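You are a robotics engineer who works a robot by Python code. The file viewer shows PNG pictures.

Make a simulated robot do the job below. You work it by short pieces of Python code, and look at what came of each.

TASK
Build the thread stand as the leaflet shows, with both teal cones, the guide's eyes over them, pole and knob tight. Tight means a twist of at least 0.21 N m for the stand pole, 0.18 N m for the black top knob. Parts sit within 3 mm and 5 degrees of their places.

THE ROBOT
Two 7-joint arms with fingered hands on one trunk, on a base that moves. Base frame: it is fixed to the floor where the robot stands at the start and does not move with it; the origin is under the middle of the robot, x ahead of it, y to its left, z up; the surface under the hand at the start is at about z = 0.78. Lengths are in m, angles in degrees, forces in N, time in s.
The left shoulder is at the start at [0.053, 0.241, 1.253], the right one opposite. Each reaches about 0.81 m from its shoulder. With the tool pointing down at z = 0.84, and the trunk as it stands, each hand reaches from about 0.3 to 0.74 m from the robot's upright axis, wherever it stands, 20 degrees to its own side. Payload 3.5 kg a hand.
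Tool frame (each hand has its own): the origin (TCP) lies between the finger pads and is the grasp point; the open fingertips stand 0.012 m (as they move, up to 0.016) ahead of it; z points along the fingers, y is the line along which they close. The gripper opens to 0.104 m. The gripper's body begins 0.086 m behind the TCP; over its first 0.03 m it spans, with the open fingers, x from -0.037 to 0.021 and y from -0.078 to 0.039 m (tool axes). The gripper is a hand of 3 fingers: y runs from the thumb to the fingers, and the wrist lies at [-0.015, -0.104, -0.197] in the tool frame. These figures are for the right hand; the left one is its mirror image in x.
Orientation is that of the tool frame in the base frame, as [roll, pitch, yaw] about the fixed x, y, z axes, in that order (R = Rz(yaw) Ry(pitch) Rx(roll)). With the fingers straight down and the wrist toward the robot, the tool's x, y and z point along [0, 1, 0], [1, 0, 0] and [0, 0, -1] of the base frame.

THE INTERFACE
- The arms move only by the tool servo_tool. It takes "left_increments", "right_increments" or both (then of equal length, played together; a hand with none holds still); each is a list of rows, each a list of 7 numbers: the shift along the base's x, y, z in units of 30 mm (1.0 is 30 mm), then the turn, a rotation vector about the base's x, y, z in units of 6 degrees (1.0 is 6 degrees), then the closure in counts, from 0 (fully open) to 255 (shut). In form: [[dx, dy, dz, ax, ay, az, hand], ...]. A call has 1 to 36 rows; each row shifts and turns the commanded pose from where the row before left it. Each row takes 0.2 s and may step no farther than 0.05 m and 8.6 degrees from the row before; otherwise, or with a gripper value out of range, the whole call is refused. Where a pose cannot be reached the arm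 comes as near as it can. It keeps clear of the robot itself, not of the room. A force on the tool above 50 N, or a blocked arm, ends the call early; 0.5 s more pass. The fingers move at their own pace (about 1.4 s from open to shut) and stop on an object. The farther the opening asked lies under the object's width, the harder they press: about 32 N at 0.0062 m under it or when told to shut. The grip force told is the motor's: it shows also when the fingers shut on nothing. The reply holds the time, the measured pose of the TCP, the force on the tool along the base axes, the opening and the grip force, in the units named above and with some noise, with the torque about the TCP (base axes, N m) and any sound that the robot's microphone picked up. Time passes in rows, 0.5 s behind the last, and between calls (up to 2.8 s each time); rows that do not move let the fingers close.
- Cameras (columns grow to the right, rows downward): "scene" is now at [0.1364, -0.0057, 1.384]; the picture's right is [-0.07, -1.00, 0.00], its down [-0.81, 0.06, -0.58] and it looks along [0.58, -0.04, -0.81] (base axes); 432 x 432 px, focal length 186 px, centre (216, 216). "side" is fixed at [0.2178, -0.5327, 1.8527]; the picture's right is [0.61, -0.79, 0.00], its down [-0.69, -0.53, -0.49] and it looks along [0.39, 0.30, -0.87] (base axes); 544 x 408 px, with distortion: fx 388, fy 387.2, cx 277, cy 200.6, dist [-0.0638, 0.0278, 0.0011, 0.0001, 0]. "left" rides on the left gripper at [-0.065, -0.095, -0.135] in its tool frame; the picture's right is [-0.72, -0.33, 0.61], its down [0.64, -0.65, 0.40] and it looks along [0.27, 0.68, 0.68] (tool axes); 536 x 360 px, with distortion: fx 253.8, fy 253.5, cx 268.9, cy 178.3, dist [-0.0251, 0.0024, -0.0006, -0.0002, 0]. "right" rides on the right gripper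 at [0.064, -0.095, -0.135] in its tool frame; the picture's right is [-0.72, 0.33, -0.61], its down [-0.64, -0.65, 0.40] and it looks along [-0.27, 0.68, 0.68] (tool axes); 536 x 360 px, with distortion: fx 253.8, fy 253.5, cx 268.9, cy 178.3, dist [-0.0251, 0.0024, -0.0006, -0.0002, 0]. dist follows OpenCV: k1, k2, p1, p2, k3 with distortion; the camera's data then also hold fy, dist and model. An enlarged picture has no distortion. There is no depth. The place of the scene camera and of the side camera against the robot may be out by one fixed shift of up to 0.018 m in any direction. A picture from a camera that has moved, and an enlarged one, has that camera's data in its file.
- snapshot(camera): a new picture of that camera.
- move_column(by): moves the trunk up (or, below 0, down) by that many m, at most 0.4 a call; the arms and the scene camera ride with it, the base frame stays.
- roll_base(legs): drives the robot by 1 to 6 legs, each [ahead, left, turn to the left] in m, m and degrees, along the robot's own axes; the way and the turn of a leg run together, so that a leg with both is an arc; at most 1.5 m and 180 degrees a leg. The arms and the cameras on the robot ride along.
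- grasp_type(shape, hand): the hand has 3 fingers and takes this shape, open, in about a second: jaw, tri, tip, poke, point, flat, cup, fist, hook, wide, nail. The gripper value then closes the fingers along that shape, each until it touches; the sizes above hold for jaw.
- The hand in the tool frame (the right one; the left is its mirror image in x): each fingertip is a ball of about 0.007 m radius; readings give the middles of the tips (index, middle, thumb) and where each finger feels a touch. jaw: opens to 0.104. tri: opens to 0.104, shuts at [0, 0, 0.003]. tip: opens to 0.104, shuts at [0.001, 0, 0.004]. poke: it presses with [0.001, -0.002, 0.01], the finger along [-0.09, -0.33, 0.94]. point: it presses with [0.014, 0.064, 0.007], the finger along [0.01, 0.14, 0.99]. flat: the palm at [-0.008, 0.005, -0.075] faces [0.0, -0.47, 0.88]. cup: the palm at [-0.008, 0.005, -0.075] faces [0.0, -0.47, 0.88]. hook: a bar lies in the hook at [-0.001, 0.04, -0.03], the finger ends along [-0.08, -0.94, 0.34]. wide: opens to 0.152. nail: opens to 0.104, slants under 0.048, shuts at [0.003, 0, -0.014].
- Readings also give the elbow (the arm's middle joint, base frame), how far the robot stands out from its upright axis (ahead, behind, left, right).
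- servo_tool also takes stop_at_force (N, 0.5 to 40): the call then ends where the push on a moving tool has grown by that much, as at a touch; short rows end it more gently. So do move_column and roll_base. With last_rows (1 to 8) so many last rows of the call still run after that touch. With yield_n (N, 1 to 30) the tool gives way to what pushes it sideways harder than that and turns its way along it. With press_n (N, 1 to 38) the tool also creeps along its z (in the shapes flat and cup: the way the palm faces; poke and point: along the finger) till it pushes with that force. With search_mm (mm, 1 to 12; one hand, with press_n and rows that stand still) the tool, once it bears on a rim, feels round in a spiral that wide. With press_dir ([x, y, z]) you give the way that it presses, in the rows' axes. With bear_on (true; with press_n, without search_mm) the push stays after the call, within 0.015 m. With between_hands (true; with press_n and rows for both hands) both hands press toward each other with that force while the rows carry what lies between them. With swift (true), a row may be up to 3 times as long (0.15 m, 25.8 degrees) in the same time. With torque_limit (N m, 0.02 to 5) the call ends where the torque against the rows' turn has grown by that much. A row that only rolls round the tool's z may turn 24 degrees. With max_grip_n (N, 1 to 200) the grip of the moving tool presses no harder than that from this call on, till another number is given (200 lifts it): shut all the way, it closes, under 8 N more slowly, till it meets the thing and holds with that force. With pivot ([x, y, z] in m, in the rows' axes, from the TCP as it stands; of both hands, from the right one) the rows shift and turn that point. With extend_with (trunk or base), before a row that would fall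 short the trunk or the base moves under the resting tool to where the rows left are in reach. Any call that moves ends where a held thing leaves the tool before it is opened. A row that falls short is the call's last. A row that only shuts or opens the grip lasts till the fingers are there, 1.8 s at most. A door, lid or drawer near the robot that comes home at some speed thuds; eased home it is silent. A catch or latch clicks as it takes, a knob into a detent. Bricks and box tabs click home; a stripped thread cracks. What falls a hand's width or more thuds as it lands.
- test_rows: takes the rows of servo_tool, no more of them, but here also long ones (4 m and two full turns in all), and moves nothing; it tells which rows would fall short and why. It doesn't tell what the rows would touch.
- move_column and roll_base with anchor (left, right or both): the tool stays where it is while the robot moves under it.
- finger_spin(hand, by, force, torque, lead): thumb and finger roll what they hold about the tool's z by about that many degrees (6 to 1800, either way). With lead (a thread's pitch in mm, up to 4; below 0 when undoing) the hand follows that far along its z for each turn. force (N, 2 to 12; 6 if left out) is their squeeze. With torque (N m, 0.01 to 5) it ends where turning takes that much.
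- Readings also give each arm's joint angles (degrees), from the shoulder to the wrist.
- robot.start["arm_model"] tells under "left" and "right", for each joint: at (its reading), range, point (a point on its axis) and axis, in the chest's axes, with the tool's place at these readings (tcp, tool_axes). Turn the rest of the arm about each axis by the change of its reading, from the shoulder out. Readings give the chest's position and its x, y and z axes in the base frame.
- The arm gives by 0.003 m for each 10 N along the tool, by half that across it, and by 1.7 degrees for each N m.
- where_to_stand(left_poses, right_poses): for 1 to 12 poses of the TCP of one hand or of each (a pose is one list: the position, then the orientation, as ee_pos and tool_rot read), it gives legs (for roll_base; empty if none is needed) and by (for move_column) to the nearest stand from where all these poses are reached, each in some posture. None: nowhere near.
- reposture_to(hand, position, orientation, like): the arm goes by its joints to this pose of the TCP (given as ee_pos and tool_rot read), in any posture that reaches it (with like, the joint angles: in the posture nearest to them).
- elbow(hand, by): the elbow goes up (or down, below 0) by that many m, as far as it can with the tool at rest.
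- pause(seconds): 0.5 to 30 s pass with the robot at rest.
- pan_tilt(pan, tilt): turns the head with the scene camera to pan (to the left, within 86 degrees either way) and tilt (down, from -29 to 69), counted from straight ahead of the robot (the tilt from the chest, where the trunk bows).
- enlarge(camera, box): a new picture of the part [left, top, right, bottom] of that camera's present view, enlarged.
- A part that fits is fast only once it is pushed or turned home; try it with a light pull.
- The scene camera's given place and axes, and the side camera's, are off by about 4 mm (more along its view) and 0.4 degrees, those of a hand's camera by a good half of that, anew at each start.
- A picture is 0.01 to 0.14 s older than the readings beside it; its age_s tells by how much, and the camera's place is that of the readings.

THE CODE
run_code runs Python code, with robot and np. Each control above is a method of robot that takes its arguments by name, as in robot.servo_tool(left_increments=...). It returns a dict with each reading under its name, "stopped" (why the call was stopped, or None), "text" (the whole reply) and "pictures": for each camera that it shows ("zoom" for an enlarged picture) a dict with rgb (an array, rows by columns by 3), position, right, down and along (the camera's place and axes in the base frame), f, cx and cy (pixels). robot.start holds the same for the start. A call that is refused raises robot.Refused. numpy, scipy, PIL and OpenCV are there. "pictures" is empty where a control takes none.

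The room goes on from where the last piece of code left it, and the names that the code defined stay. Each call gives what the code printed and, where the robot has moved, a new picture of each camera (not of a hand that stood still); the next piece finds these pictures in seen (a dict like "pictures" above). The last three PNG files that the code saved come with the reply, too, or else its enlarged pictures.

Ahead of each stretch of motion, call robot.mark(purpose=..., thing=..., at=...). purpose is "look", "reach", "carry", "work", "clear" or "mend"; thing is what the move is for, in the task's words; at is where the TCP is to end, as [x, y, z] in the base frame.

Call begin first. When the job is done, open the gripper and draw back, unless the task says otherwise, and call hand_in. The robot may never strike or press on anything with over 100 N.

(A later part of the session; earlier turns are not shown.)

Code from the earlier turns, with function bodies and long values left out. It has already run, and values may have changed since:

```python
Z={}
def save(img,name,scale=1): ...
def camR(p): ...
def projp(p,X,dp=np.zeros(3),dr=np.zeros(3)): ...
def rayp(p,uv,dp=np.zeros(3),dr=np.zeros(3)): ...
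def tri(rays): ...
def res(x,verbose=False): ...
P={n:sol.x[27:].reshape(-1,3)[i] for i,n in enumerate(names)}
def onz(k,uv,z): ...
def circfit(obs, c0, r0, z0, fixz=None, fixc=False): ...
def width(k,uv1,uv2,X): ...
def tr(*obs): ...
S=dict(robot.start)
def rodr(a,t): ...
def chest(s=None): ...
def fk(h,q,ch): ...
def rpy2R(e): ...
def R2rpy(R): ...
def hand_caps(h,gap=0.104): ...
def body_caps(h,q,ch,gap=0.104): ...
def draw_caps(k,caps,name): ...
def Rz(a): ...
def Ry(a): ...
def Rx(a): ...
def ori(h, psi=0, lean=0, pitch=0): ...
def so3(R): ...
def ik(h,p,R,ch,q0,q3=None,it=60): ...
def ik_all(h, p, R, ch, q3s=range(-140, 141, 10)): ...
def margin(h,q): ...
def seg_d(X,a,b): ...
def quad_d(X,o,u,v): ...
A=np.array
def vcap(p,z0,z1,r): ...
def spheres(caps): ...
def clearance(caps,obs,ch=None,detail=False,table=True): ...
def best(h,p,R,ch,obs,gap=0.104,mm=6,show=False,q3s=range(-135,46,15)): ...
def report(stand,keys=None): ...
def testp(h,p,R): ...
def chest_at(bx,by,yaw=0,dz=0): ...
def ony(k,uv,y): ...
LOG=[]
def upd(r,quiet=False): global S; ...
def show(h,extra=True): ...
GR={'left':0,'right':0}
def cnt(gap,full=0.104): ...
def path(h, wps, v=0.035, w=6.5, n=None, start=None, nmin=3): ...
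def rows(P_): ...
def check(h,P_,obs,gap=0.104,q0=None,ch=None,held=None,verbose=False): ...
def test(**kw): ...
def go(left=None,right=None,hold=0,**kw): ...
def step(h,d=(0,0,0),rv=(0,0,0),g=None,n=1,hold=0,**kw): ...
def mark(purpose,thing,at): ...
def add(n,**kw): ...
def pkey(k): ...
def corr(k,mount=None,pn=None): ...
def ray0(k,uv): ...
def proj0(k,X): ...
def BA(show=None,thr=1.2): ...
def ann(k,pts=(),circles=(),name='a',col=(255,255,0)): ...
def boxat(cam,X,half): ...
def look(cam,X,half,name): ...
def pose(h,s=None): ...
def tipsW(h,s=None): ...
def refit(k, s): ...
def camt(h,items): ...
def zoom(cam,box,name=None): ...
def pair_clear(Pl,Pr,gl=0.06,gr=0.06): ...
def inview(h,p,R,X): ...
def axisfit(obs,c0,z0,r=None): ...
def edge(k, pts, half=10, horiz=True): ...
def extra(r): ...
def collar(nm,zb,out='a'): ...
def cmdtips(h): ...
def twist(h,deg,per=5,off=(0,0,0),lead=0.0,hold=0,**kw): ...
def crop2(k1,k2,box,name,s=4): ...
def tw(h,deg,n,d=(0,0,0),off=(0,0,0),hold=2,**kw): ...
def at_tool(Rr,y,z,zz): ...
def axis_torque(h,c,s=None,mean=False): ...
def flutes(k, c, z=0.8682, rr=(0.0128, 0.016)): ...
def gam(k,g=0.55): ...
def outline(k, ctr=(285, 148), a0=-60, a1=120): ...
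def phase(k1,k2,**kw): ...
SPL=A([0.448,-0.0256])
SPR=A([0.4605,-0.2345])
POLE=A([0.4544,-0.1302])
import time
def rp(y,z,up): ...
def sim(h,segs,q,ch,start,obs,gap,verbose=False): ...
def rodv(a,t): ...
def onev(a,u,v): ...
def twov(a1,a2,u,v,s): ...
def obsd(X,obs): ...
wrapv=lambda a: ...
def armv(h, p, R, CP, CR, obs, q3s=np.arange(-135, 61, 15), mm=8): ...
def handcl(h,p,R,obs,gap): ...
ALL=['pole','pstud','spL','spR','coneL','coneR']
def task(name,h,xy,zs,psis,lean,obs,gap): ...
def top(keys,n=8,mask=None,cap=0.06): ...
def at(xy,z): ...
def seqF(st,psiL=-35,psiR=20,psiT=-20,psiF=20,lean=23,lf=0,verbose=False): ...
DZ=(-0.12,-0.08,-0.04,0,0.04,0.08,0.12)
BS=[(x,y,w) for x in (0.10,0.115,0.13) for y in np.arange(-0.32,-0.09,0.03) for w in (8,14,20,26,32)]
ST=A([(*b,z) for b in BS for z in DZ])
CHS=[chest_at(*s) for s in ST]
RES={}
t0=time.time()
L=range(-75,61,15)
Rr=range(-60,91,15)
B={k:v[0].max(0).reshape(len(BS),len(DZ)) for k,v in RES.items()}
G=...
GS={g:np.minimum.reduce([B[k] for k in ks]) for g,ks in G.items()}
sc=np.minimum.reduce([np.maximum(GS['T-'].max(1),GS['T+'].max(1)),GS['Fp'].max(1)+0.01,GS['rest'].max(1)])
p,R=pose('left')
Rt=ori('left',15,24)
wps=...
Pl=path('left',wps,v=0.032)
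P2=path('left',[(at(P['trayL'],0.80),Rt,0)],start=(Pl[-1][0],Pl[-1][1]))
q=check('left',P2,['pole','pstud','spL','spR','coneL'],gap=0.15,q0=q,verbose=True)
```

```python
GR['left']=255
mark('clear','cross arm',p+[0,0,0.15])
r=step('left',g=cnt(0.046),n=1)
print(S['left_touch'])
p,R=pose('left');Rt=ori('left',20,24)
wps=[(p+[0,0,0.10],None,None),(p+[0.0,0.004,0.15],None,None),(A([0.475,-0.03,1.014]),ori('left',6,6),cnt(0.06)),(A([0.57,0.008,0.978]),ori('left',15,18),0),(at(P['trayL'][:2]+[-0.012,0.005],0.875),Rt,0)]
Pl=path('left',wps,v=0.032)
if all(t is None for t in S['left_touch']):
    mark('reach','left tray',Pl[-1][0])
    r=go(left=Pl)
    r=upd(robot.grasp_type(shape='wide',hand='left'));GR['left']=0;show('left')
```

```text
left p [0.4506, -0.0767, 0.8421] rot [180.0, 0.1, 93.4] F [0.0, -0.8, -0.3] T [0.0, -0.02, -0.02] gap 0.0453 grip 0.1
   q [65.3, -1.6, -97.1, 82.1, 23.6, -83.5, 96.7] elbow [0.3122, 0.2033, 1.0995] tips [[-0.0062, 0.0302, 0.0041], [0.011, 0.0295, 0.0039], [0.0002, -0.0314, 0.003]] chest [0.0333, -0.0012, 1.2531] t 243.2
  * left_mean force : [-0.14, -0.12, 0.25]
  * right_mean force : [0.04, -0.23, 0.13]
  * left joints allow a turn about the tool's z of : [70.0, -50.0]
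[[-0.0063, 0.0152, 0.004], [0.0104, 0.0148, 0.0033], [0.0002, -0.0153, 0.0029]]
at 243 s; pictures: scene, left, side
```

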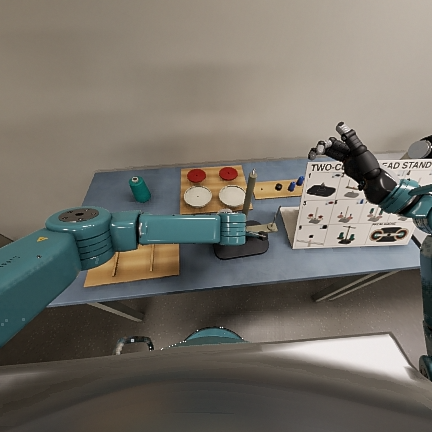

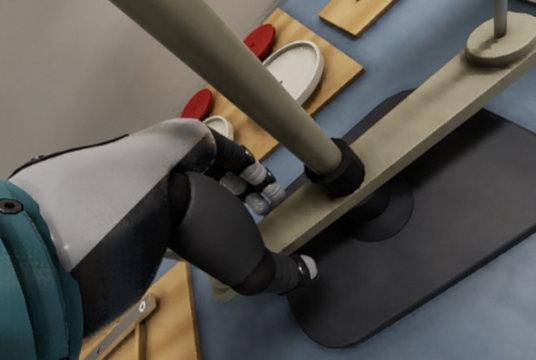

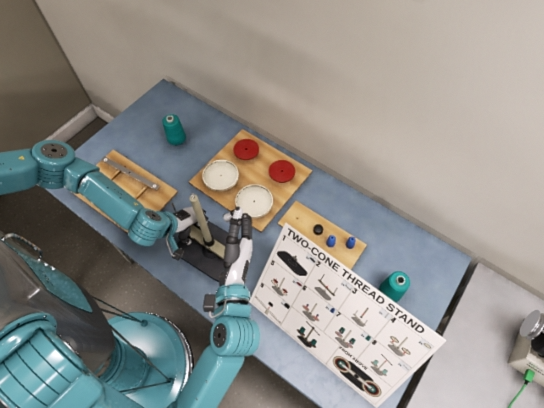

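```python
def upd(r,quiet=False):
    global S
    if 'left_ee_pos' in r:
        for h in('left','right'): S[h+'_touch']=None;S.pop(h+'_mean force',None)
    for k,v in r.items():
        if k not in('pictures',): S[k]=v
    LOG.append({k:v for k,v in r.items() if k!='pictures'})
    if r.get('stopped'): print('STOPPED:',r['stopped'])
    return r
a=look('left',at(POLE,0.855),0.035,'l_col');save(a,'a',2)
mark('reach','left tray',Pl[-1][0])
r=go(left=Pl)
r=upd(robot.grasp_type(shape='wide',hand='left'));GR['left']=0;show('left')
a=look('left',P['trayL']+[0,0,0.02],0.12,'l_t1');save(a,'b',2)
a=look('scene',P['trayL']+[0,0,0.06],0.14,'h_t1');save(a,'c',2)
```

```text
left p [0.6489, 0.024, 0.8764] rot [180.0, 24.0, 109.8] F [1.3, -1.4, 0.6] T [-0.02, -0.01, 0.01] gap 0.097 grip 0.1
   q [65.2, 9.6, -76.7, 59.0, 26.5, -51.0, 91.0] elbow [0.317, 0.2623, 1.1077] tips [[-0.006, 0.0589, 0.0034], [0.0123, 0.0587, 0.004], [0.0005, -0.059, 0.0008]] chest [0.0333, -0.0012, 1.2531] t 246.8
  * left joints allow a turn about the tool's z of : [40.0, -40.0]
left p [0.6487, 0.0239, 0.8765] rot [-179.9, 23.9, 110.1] F [0.2, -0.7, -0.1] T [-0.04, -0.02, 0.02] gap 0.1503 grip 0.1
   q [65.2, 9.6, -76.7, 59.2, 26.3, -51.1, 91.2] elbow [0.317, 0.2623, 1.1077] tips [[-0.0058, 0.0827, -0.0123], [0.0113, 0.0806, -0.0122], [0.0001, -0.0838, -0.0153]] chest [0.0333, -0.0012, 1.2531] t 247.8
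at 248 s; pictures: scene, left, side, a.png, b.png, c.png
```

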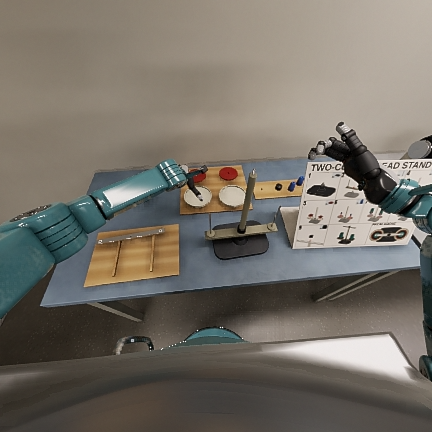

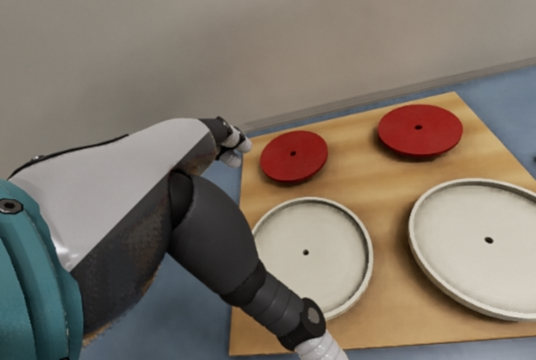

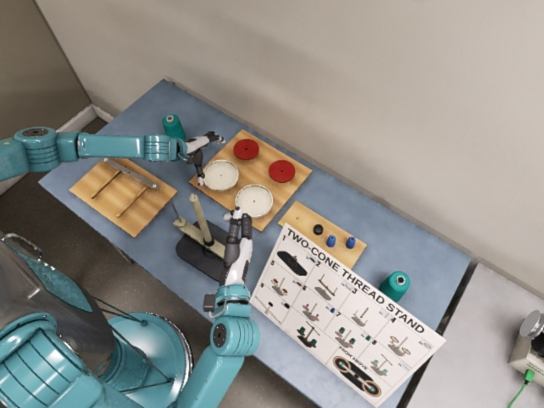

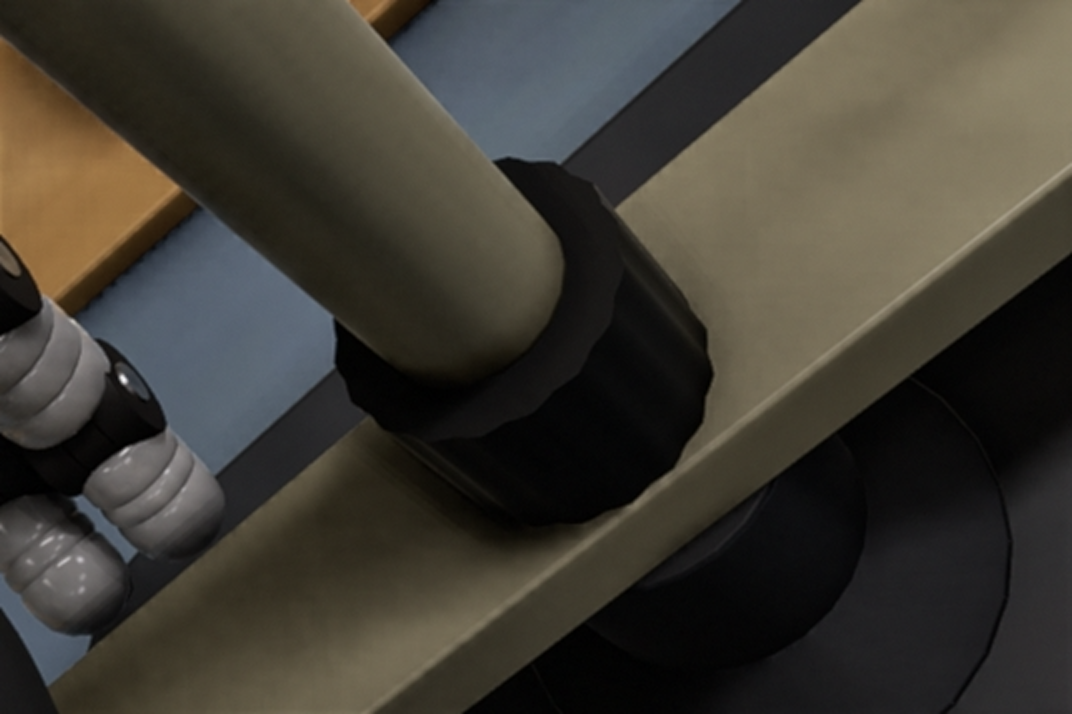

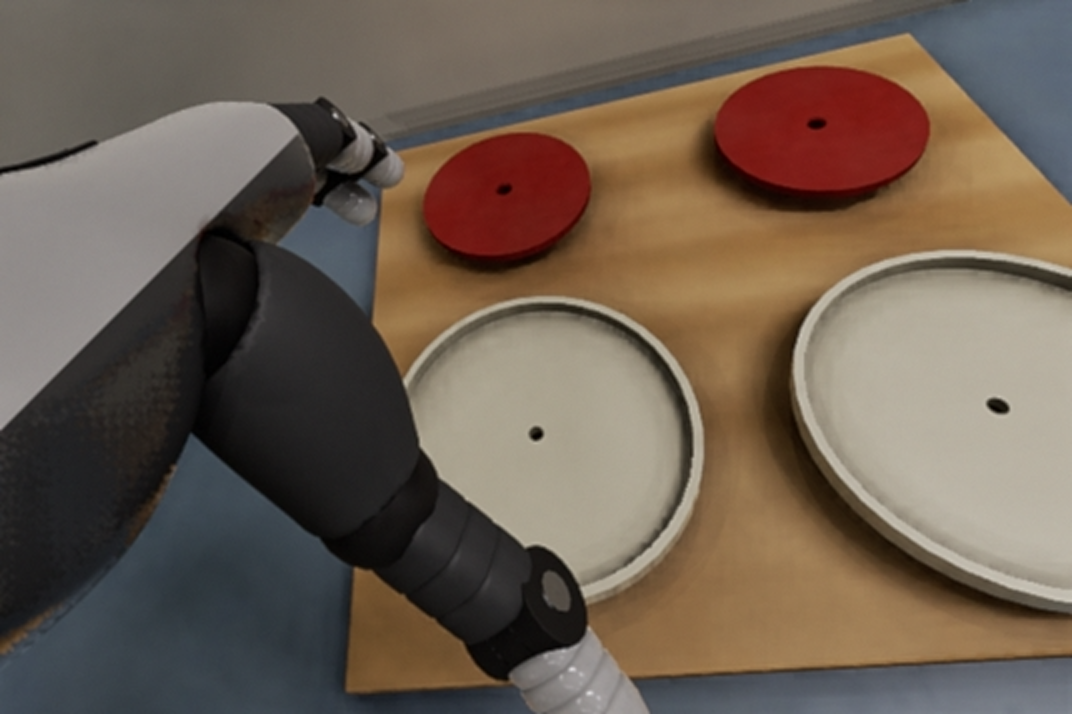

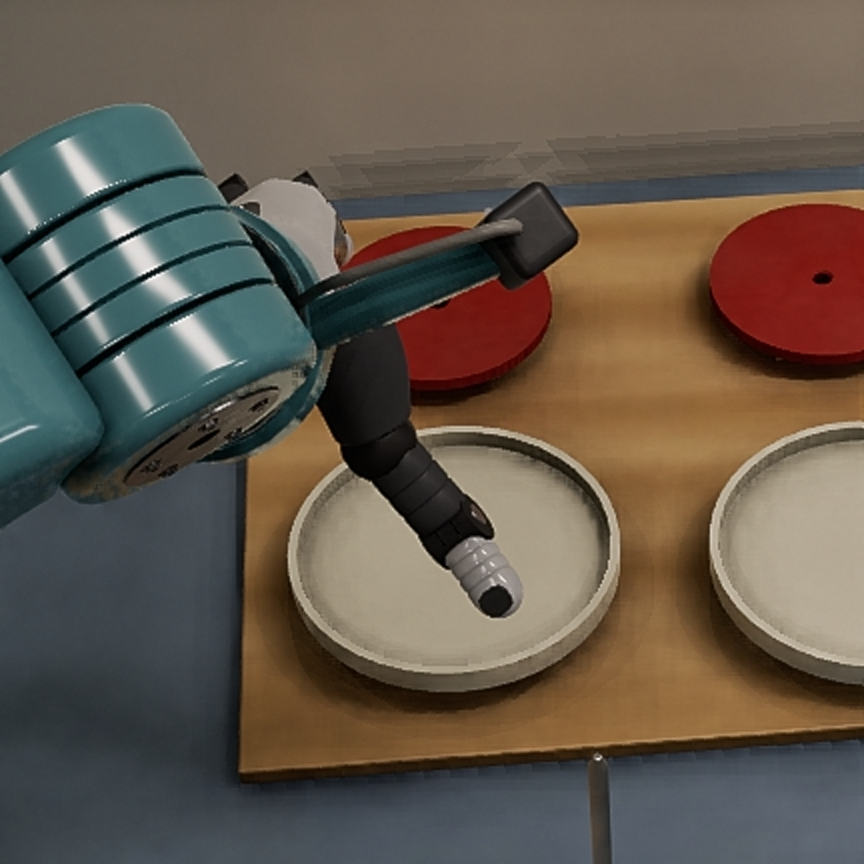

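```python
for n in ['trayL','trayR','feltL','feltR','b1FR','b1NL']: print(n,proj0('l_t1',P[n]).round(1),proj0('h_t1',P[n]).round(1))
def blob(k,uv,half=16,dark=True):
    # centre of a small dark spot, 2x coordinates
    img=Z[k]['rgb'].astype(float).mean(2);u,v=A(uv)/2;h=half/2
    x0,x1,y0,y1=int(u-h),int(u+h)+1,int(v-h),int(v+h)+1;w=img[y0:y1,x0:x1]
    bg=np.median(np.r_[w[0],w[-1],w[:,0],w[:,-1]]);d=(bg-w) if dark else (w-bg);m=np.clip(d/(0.55*d.max()),0,1);m[m<0.35]=0
    yy,xx=np.mgrid[y0:y1,x0:x1];return (round(2*((m*xx).sum()/m.sum()+0.5),1),round(2*((m*yy).sum()/m.sum()+0.5),1))
for n,uv in (('trayL',(536,433)),('trayR',(997,405)),('feltL',(504,189)),('feltR',(816,123))):
    b=blob('l_t1',uv,20);print(n,b,onz('l_t1',b,P[n][2])-P[n])
a=look('scene',at(SPL,0.91),0.075,'h_eL');ann('h_eL',[at(SPL,0.9665),at(SPL,0.855)],name='a')
a=look('side',at(POLE,0.93),0.13,'s_e');ann('s_e',[at(SPL,0.9665),at(SPL,0.855),at(SPR,0.9665),at(SPR,0.855),at(POLE,1.097),at(POLE,1.1145)],name='b')
a=look('scene',at(SPR,0.91),0.075,'h_eR');ann('h_eR',[at(SPR,0.9665),at(SPR,0.855)],name='c')
```

```text
trayL [536.7 434.4] [455.6 556.8]
trayR [1002.7  407.1] [873.3 551.4]
feltL [505.4 188.7] [439.1 300.9]
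feltR [818.9 122.2] [822.  276.9]
b1FR [911.2  32.5] [974.5 182.9]
b1NL [346.1 692.7] [240.3 772. ]
trayL (np.float64(536.4), np.float64(433.8)) [0.0003 0.0001 0.    ]
trayR (np.float64(998.0), np.float64(406.1)) [0.0005 0.001  0.    ]
feltL (np.float64(504.2), np.float64(189.5)) [-0.0004  0.0007  0.    ]
feltR (np.float64(816.8), np.float64(123.7)) [-0.0007  0.0012  0.    ]
at 248 s; pictures: a.png, b.png, c.png
```

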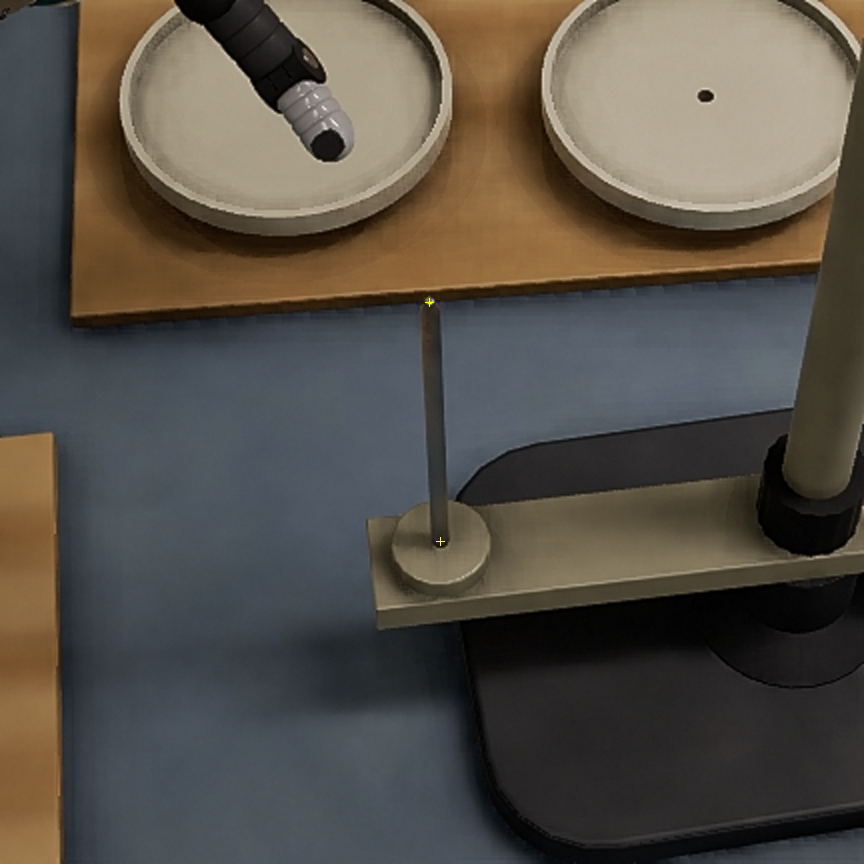

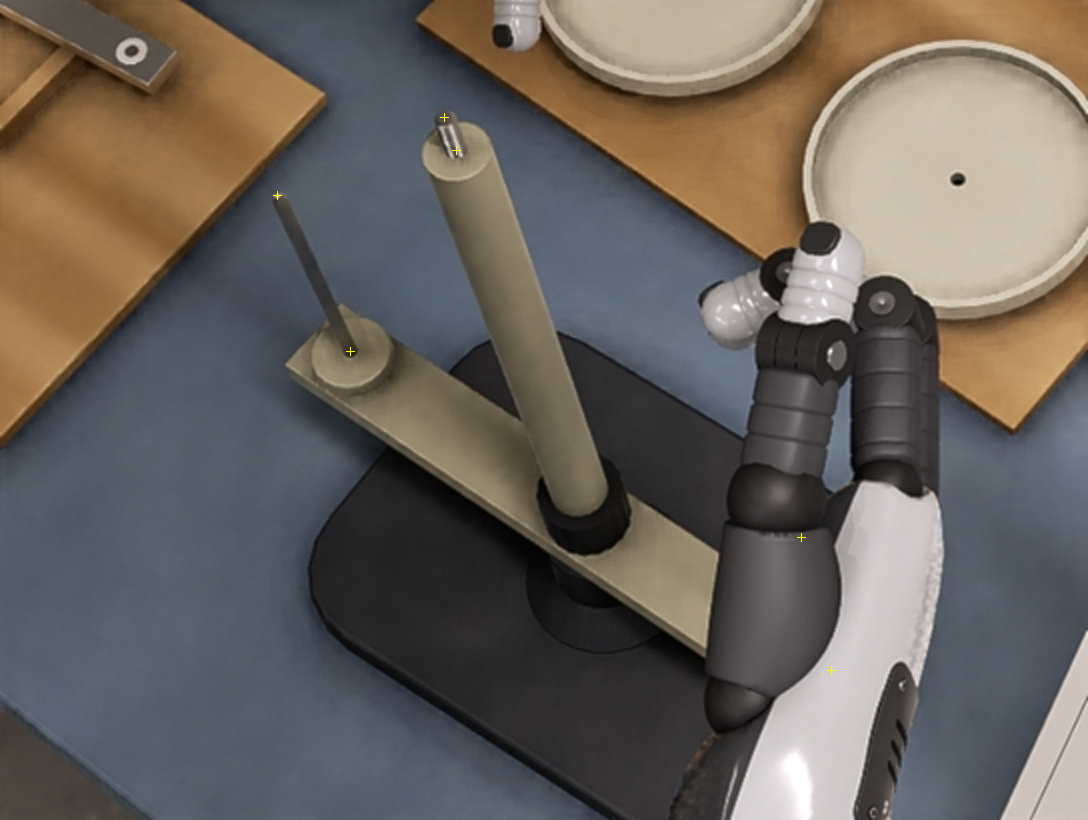

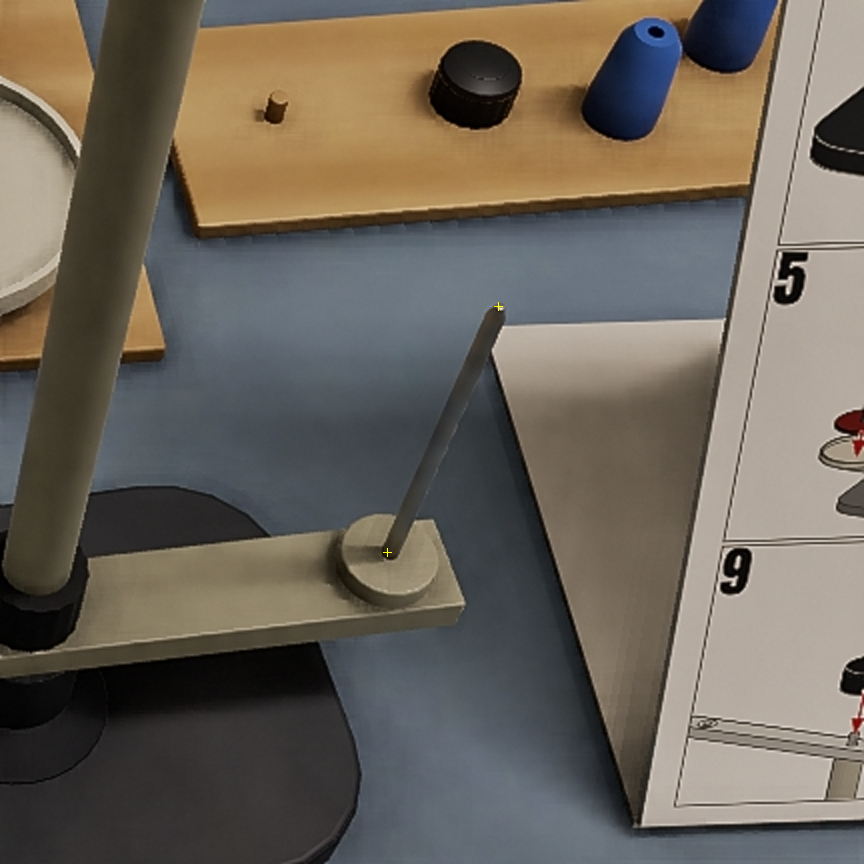

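```python
C=A([0.6607,0.0175,0.806])
ann('l_t1',[],[(at(C,0.8114),0.058,[0,0,1]),(at(C,0.801),0.058,[0,0,1])],name='a')
Rt=ori('left',20,24)
def tray_tcp(h,C,R,zt,off=0.004):
    # TCP so that the tips (at depth zt) straddle the rim's mid height, the centre 'off' toward the open side
    hx=R[:,0].copy();hx[2]=0;hx/=np.linalg.norm(hx);up=R[2,0]   # tool x: horizontal way, and its rise
    side=-np.sign(up)            # the hand's body leans toward side*hx
    xm=0.0028 if h=='left' else -0.0028
    pt=A([xm,0,zt]);g=A(C)+hx*(side*off+xm*np.hypot(R[0,0],R[1,0]))
    return g-R@pt
tp=tray_tcp('left',C,Rt,-0.004);print(tp,(C-tp)@Rt)
Pl=path('left',[(tp+[-0.002,0.001,0.04],Rt,12),(tp+[0,0,0.008],Rt,26)],v=0.022)
check('left',Pl,['pole','spL'],gap=0.14);test(left=Pl)
mark('reach','left tray',tp)
r=go(left=Pl,hold=1)
print([t.round(4) for t in tipsW('left')])
a=look('left',C,0.10,'l_t2');ann('l_t2',[at(C,0.8044)],name='b')
a=look('scene',C,0.09,'h_t2');ann('h_t2',[at(C,0.8044)],name='c')
```

```text
[0.6599 0.0197 0.8035] [-0.0032 -0.     -0.0013]
rows 5 min clearance ((0.063, 'table', 'th1'), 4, True) ik fails [] end q [ 62.  -1. -78.  35.  26. -36.  88.] elbow [0.31  0.209 1.093]
every row is in reach
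left p [0.6598, 0.0203, 0.8113] rot [-179.9, 23.9, 110.1] F [-0.3, 0.7, -0.3] T [-0.01, 0.05, 0.01] gap 0.1332 grip 0.1
   q [62.2, -1.2, -76.4, 34.1, 25.9, -35.7, 86.2] elbow [0.3095, 0.2054, 1.0916] tips [[-0.0066, 0.0661, -0.0036], [0.0107, 0.0705, -0.0047], [0.0004, -0.064, -0.0025]] chest [0.0333, -0.0012, 1.2531] t 249.6
  * left joints allow a turn about the tool's z of : [20.0, -10.0]
[array([0.7241, 0.0373, 0.8174]), array([0.7226, 0.0541, 0.8114]), array([ 0.5997, -0.0015,  0.8137])]
at 250 s; pictures: scene, left, side, a.png, b.png, c.png
```

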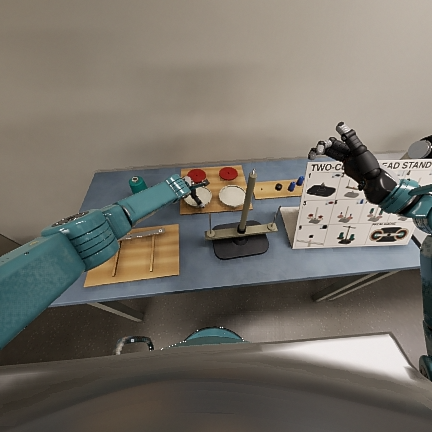

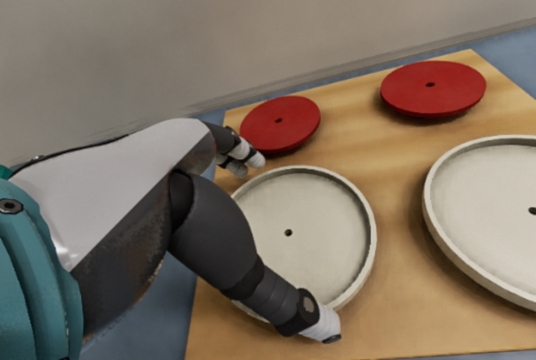

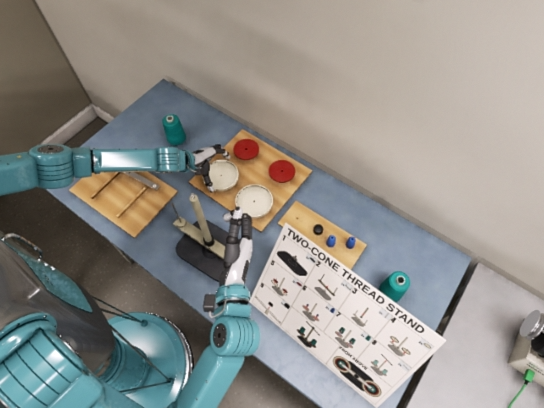

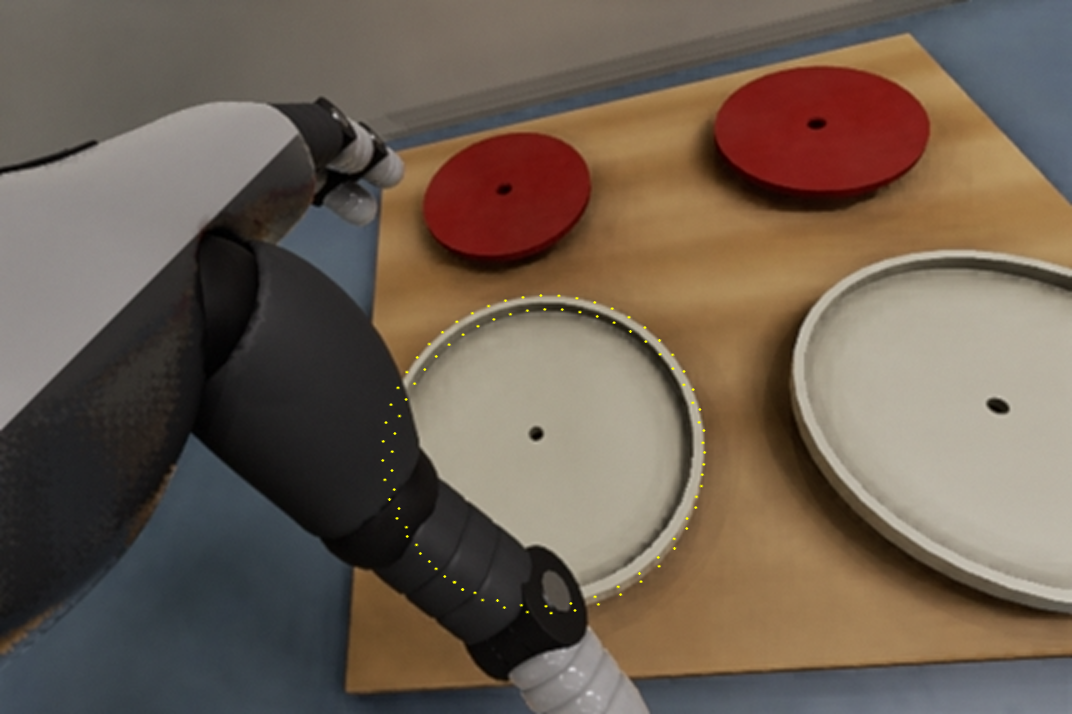

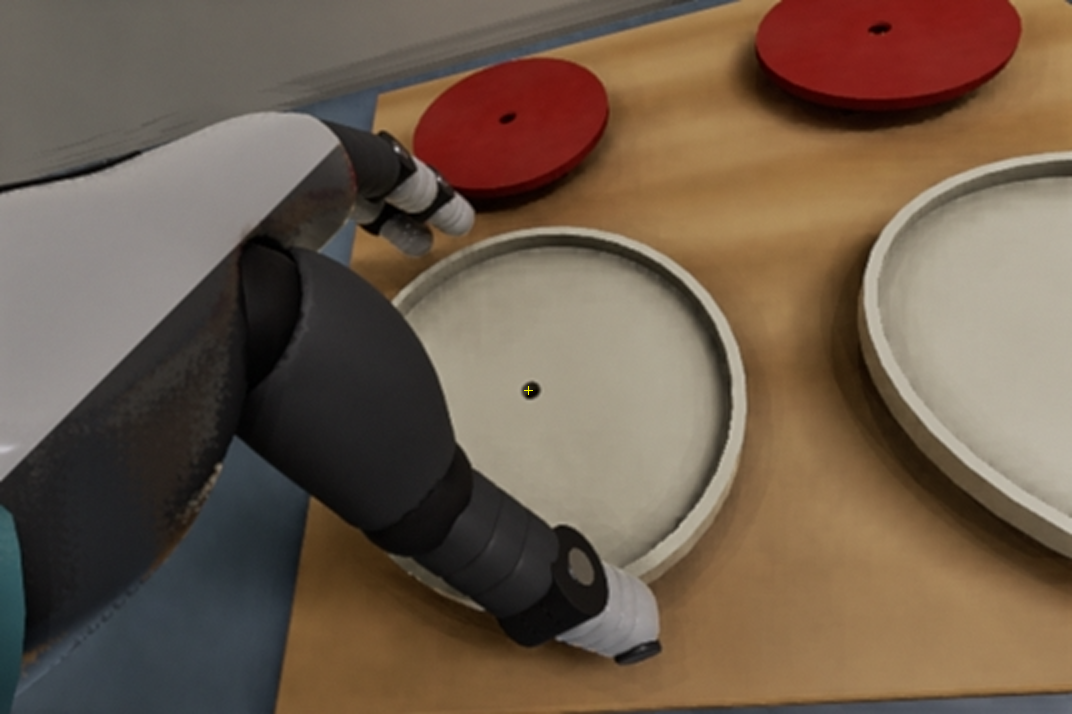

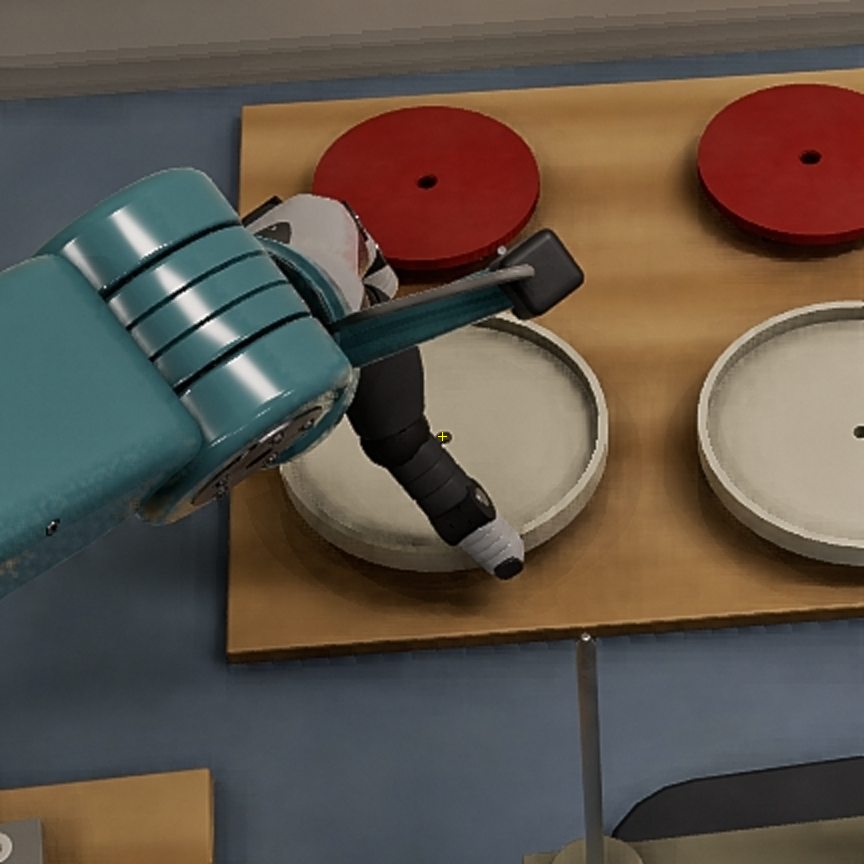

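```python
r=robot.snapshot(camera='left');print(r['text'][:900])
T=tipsW('left')
ann('l_t2',T,[(t,0.007) for t in T]+[(at(C,0.8114),0.058,[0,0,1])],name='a')
a=look('side',C,0.08,'s_t2');ann('s_t2',T,[(t,0.007) for t in T]+[(at(C,0.8114),0.058,[0,0,1])],name='b')
print([ (np.linalg.norm(t[:2]-C[:2]).round(4),t[2].round(4)) for t in T])
```

```text
taken
[(np.float64(0.0664), np.float64(0.8174)), (np.float64(0.0719), np.float64(0.8114)), (np.float64(0.0639), np.float64(0.8137))]
at 250 s; pictures: a.png, b.png
```

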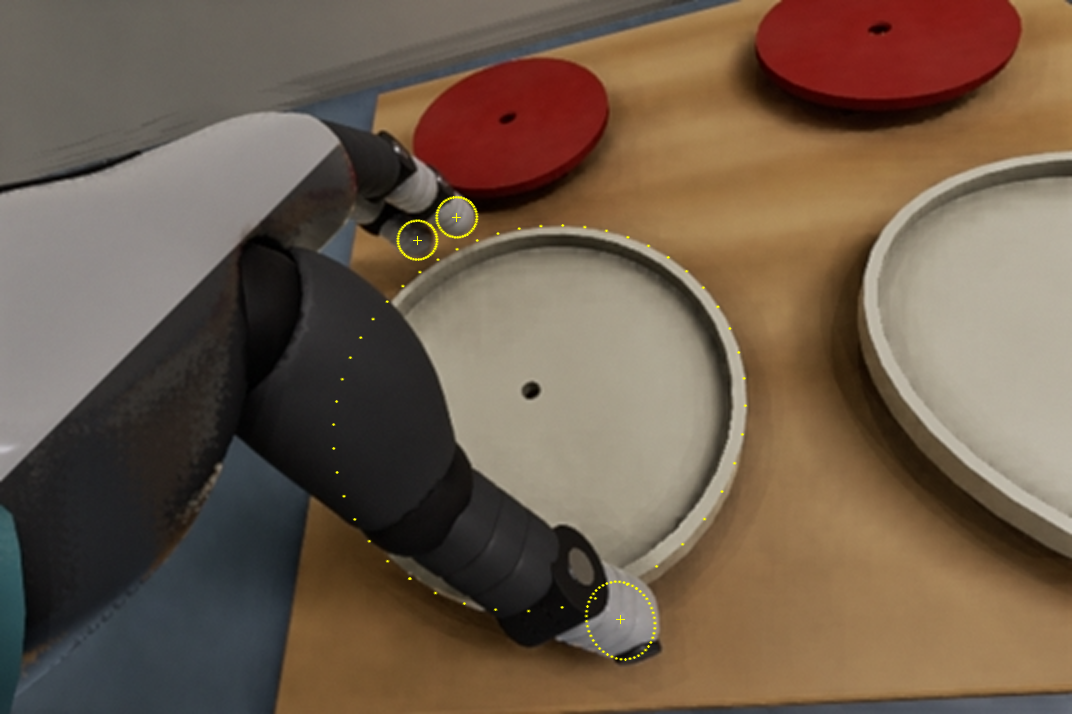

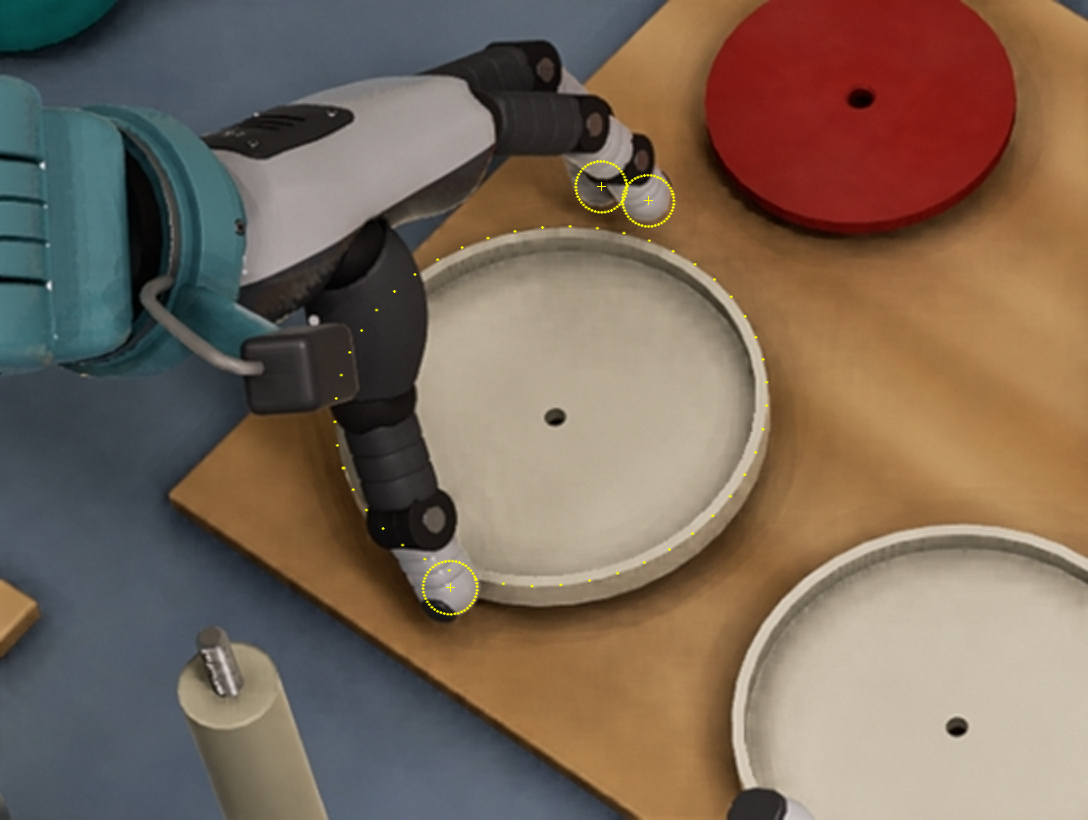

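```python
p,R=pose('left')
for nm,a,b in (('thumb joint',(580,568),(433,520)),('idx dip',(444,192),(645,158)),('idx pip',(400,158),(596,124))):
    X=tri([ray0('l_t2',a),ray0('s_t2',b)]);print(nm,((X-p)@R).round(4))
print(S['left_fingertips'])
b=blob('l_t2',(531,390),22);print(onz('l_t2',b,0.8044)); b=blob('s_t2',(555,417),26);print(onz('s_t2',b,0.8044))
```

```text
thumb joint [-0.0073 -0.059  -0.0264]
idx dip [-0.0092  0.0719 -0.0127]
idx pip [-0.0133  0.0615 -0.0404]
[[-0.0066, 0.0661, -0.0036], [0.0107, 0.0705, -0.0047], [0.0004, -0.064, -0.0025]]
[0.6605 0.0166 0.8044]
[0.6606 0.0171 0.8044]
at 250 s; pictures: none, as the robot has not moved
```

```python
mark('reach','left tray',p+[0,0,-0.008])
r=upd(robot.servo_tool(left_increments=[[0,0,-0.001/0.03,0,0,0,12],[0,-0.0003/0.03,-0.004/0.03,0,0,0,12],[0,-0.0003/0.03,-0.003/0.03,0,0,0,14],[0,0,0,0,0,0,70]],max_grip_n=10));GR['left']=70
show('left');extra(r)
T=tipsW('left');print([(np.linalg.norm(t[:2]-C[:2]).round(4),t[2].round(4)) for t in T])
a=look('left',C,0.10,'l_t3');ann('l_t3',[at(C,0.8044)],[(at(C,0.8114),0.058,[0,0,1])],name='a')
a=look('side',C,0.08,'s_t3');ann('s_t3',[at(C,0.8044)],[(at(C,0.8114),0.058,[0,0,1])],name='b')
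```

```text
left p [0.6609, 0.0199, 0.8057] rot [179.9, 24.0, 109.9] F [-1.0, 0.1, 1.6] T [0.06, -0.04, 0.0] gap 0.1112 grip 9.5
   q [63.1, -3.0, -80.7, 29.6, 29.1, -32.7, 87.1] elbow [0.3103, 0.1953, 1.0986] tips [[-0.007, 0.06, 0.0019], [0.0111, 0.0603, 0.0029], [-0.0013, -0.0633, -0.0009]] chest [0.033, -0.0012, 1.2528] t 252.1
  * left_touch : [[-0.0061, 0.0533, -0.0031], [0.0104, 0.0551, 0.0011], [-0.0006, -0.0578, -0.0045]]
  * left joints allow a turn about the tool's z of : [20.0, -10.0]
[(np.float64(0.0608), np.float64(0.8051)), (np.float64(0.0616), np.float64(0.7968)), (np.float64(0.0628), np.float64(0.8053))]
at 252 s; pictures: scene, left, side, a.png, b.png
```

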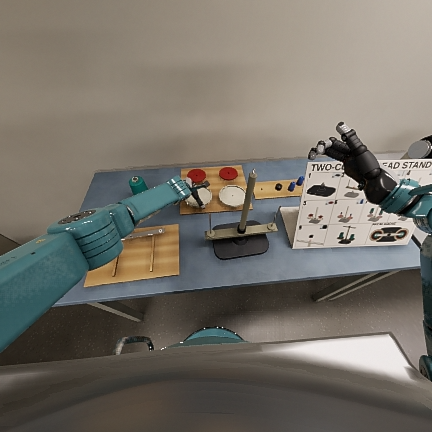

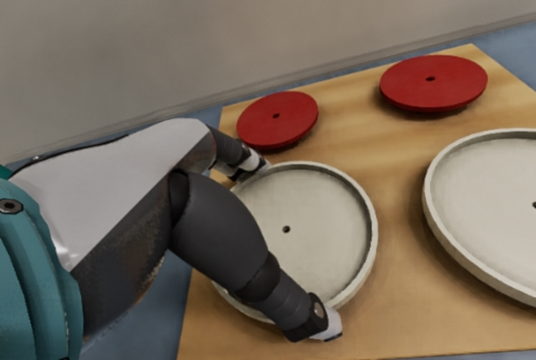

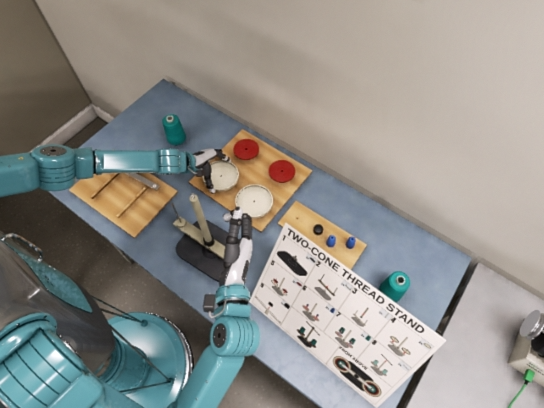

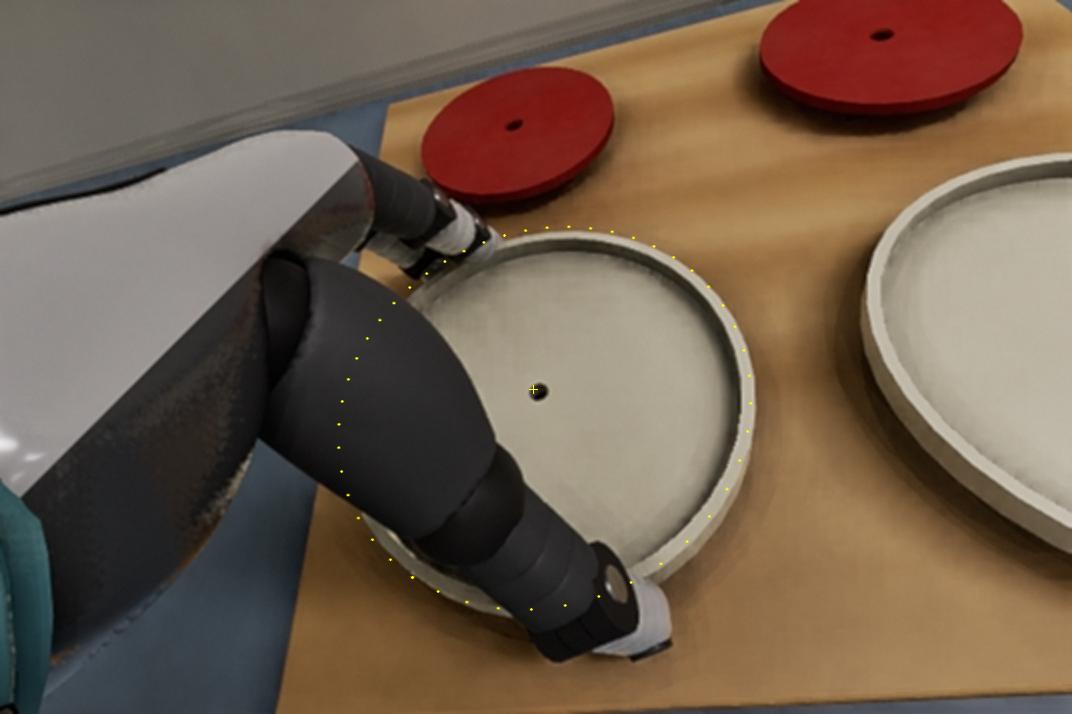

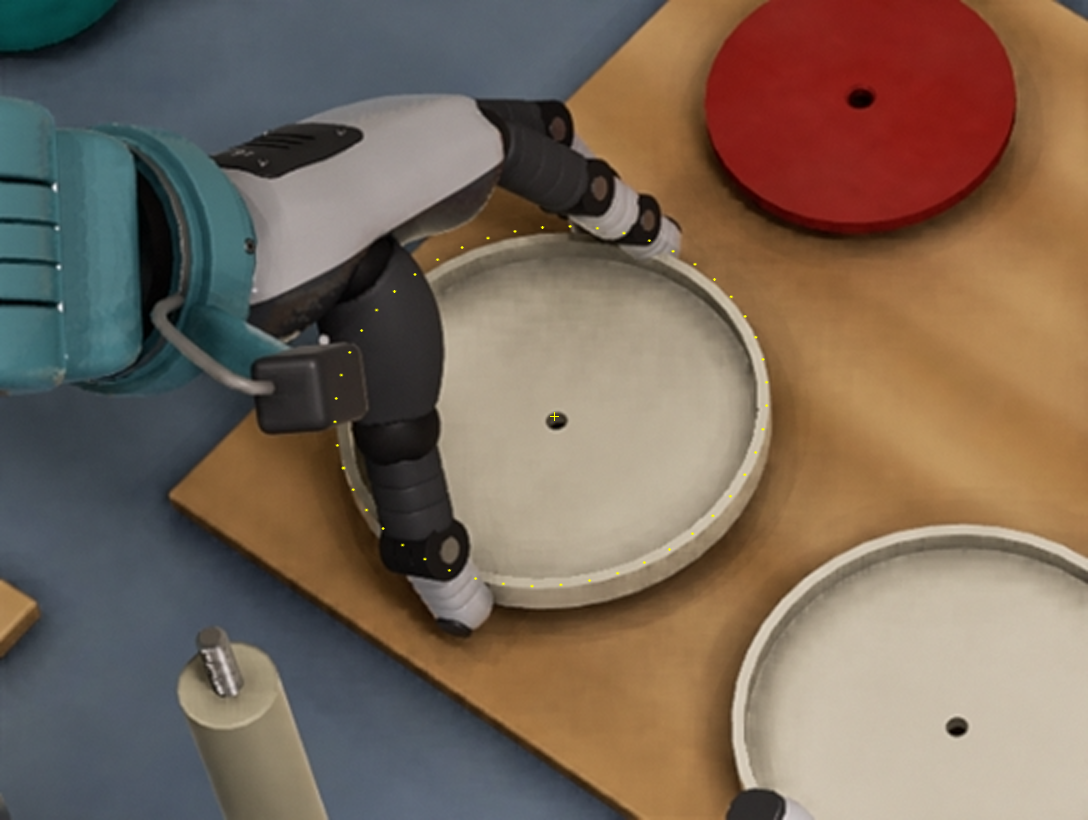

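```python
p,R=pose('left')
mark('carry','left tray',at(SPL,0.985))
Pl=path('left',[(p+[-0.001,0,0.02],None,None),(p+[-0.012,0,0.06],None,None)],v=0.016)
r=go(left=Pl)
p,R=pose('left');Ct=p+R@A([-0.003,-0.001,0.0])
a=look('left',Ct,0.10,'l_t4');save(a,'a',2)
a=look('side',Ct,0.08,'s_t4');save(a,'b',2)
a=look('scene',Ct,0.08,'h_t4');save(a,'c',2)
```

```text
STOPPED: stopped in row 5 (left hand): the held thing left the tool; the commanded pose is now the measured one
left p [0.6557, 0.0185, 0.8439] rot [-180.0, 23.9, 109.9] F [1.2, -0.3, 0.7] T [0.02, -0.04, -0.02] gap 0.1093 grip 0.0
   q [64.4, 4.8, -78.8, 47.9, 26.7, -43.7, 90.5] elbow [0.3162, 0.2358, 1.1001] tips [[-0.0063, 0.0614, 0.0004], [0.0113, 0.062, 0.0031], [-0.0006, -0.062, -0.0003]] chest [0.0337, -0.0017, 1.2528] t 253.5
  * left joints allow a turn about the tool's z of : [30.0, -30.0]
  * stopped in row 5 (left hand) : the held thing left the tool; the commanded pose is now the measured one
at 254 s; pictures: scene, left, side, a.png, b.png, c.png
```

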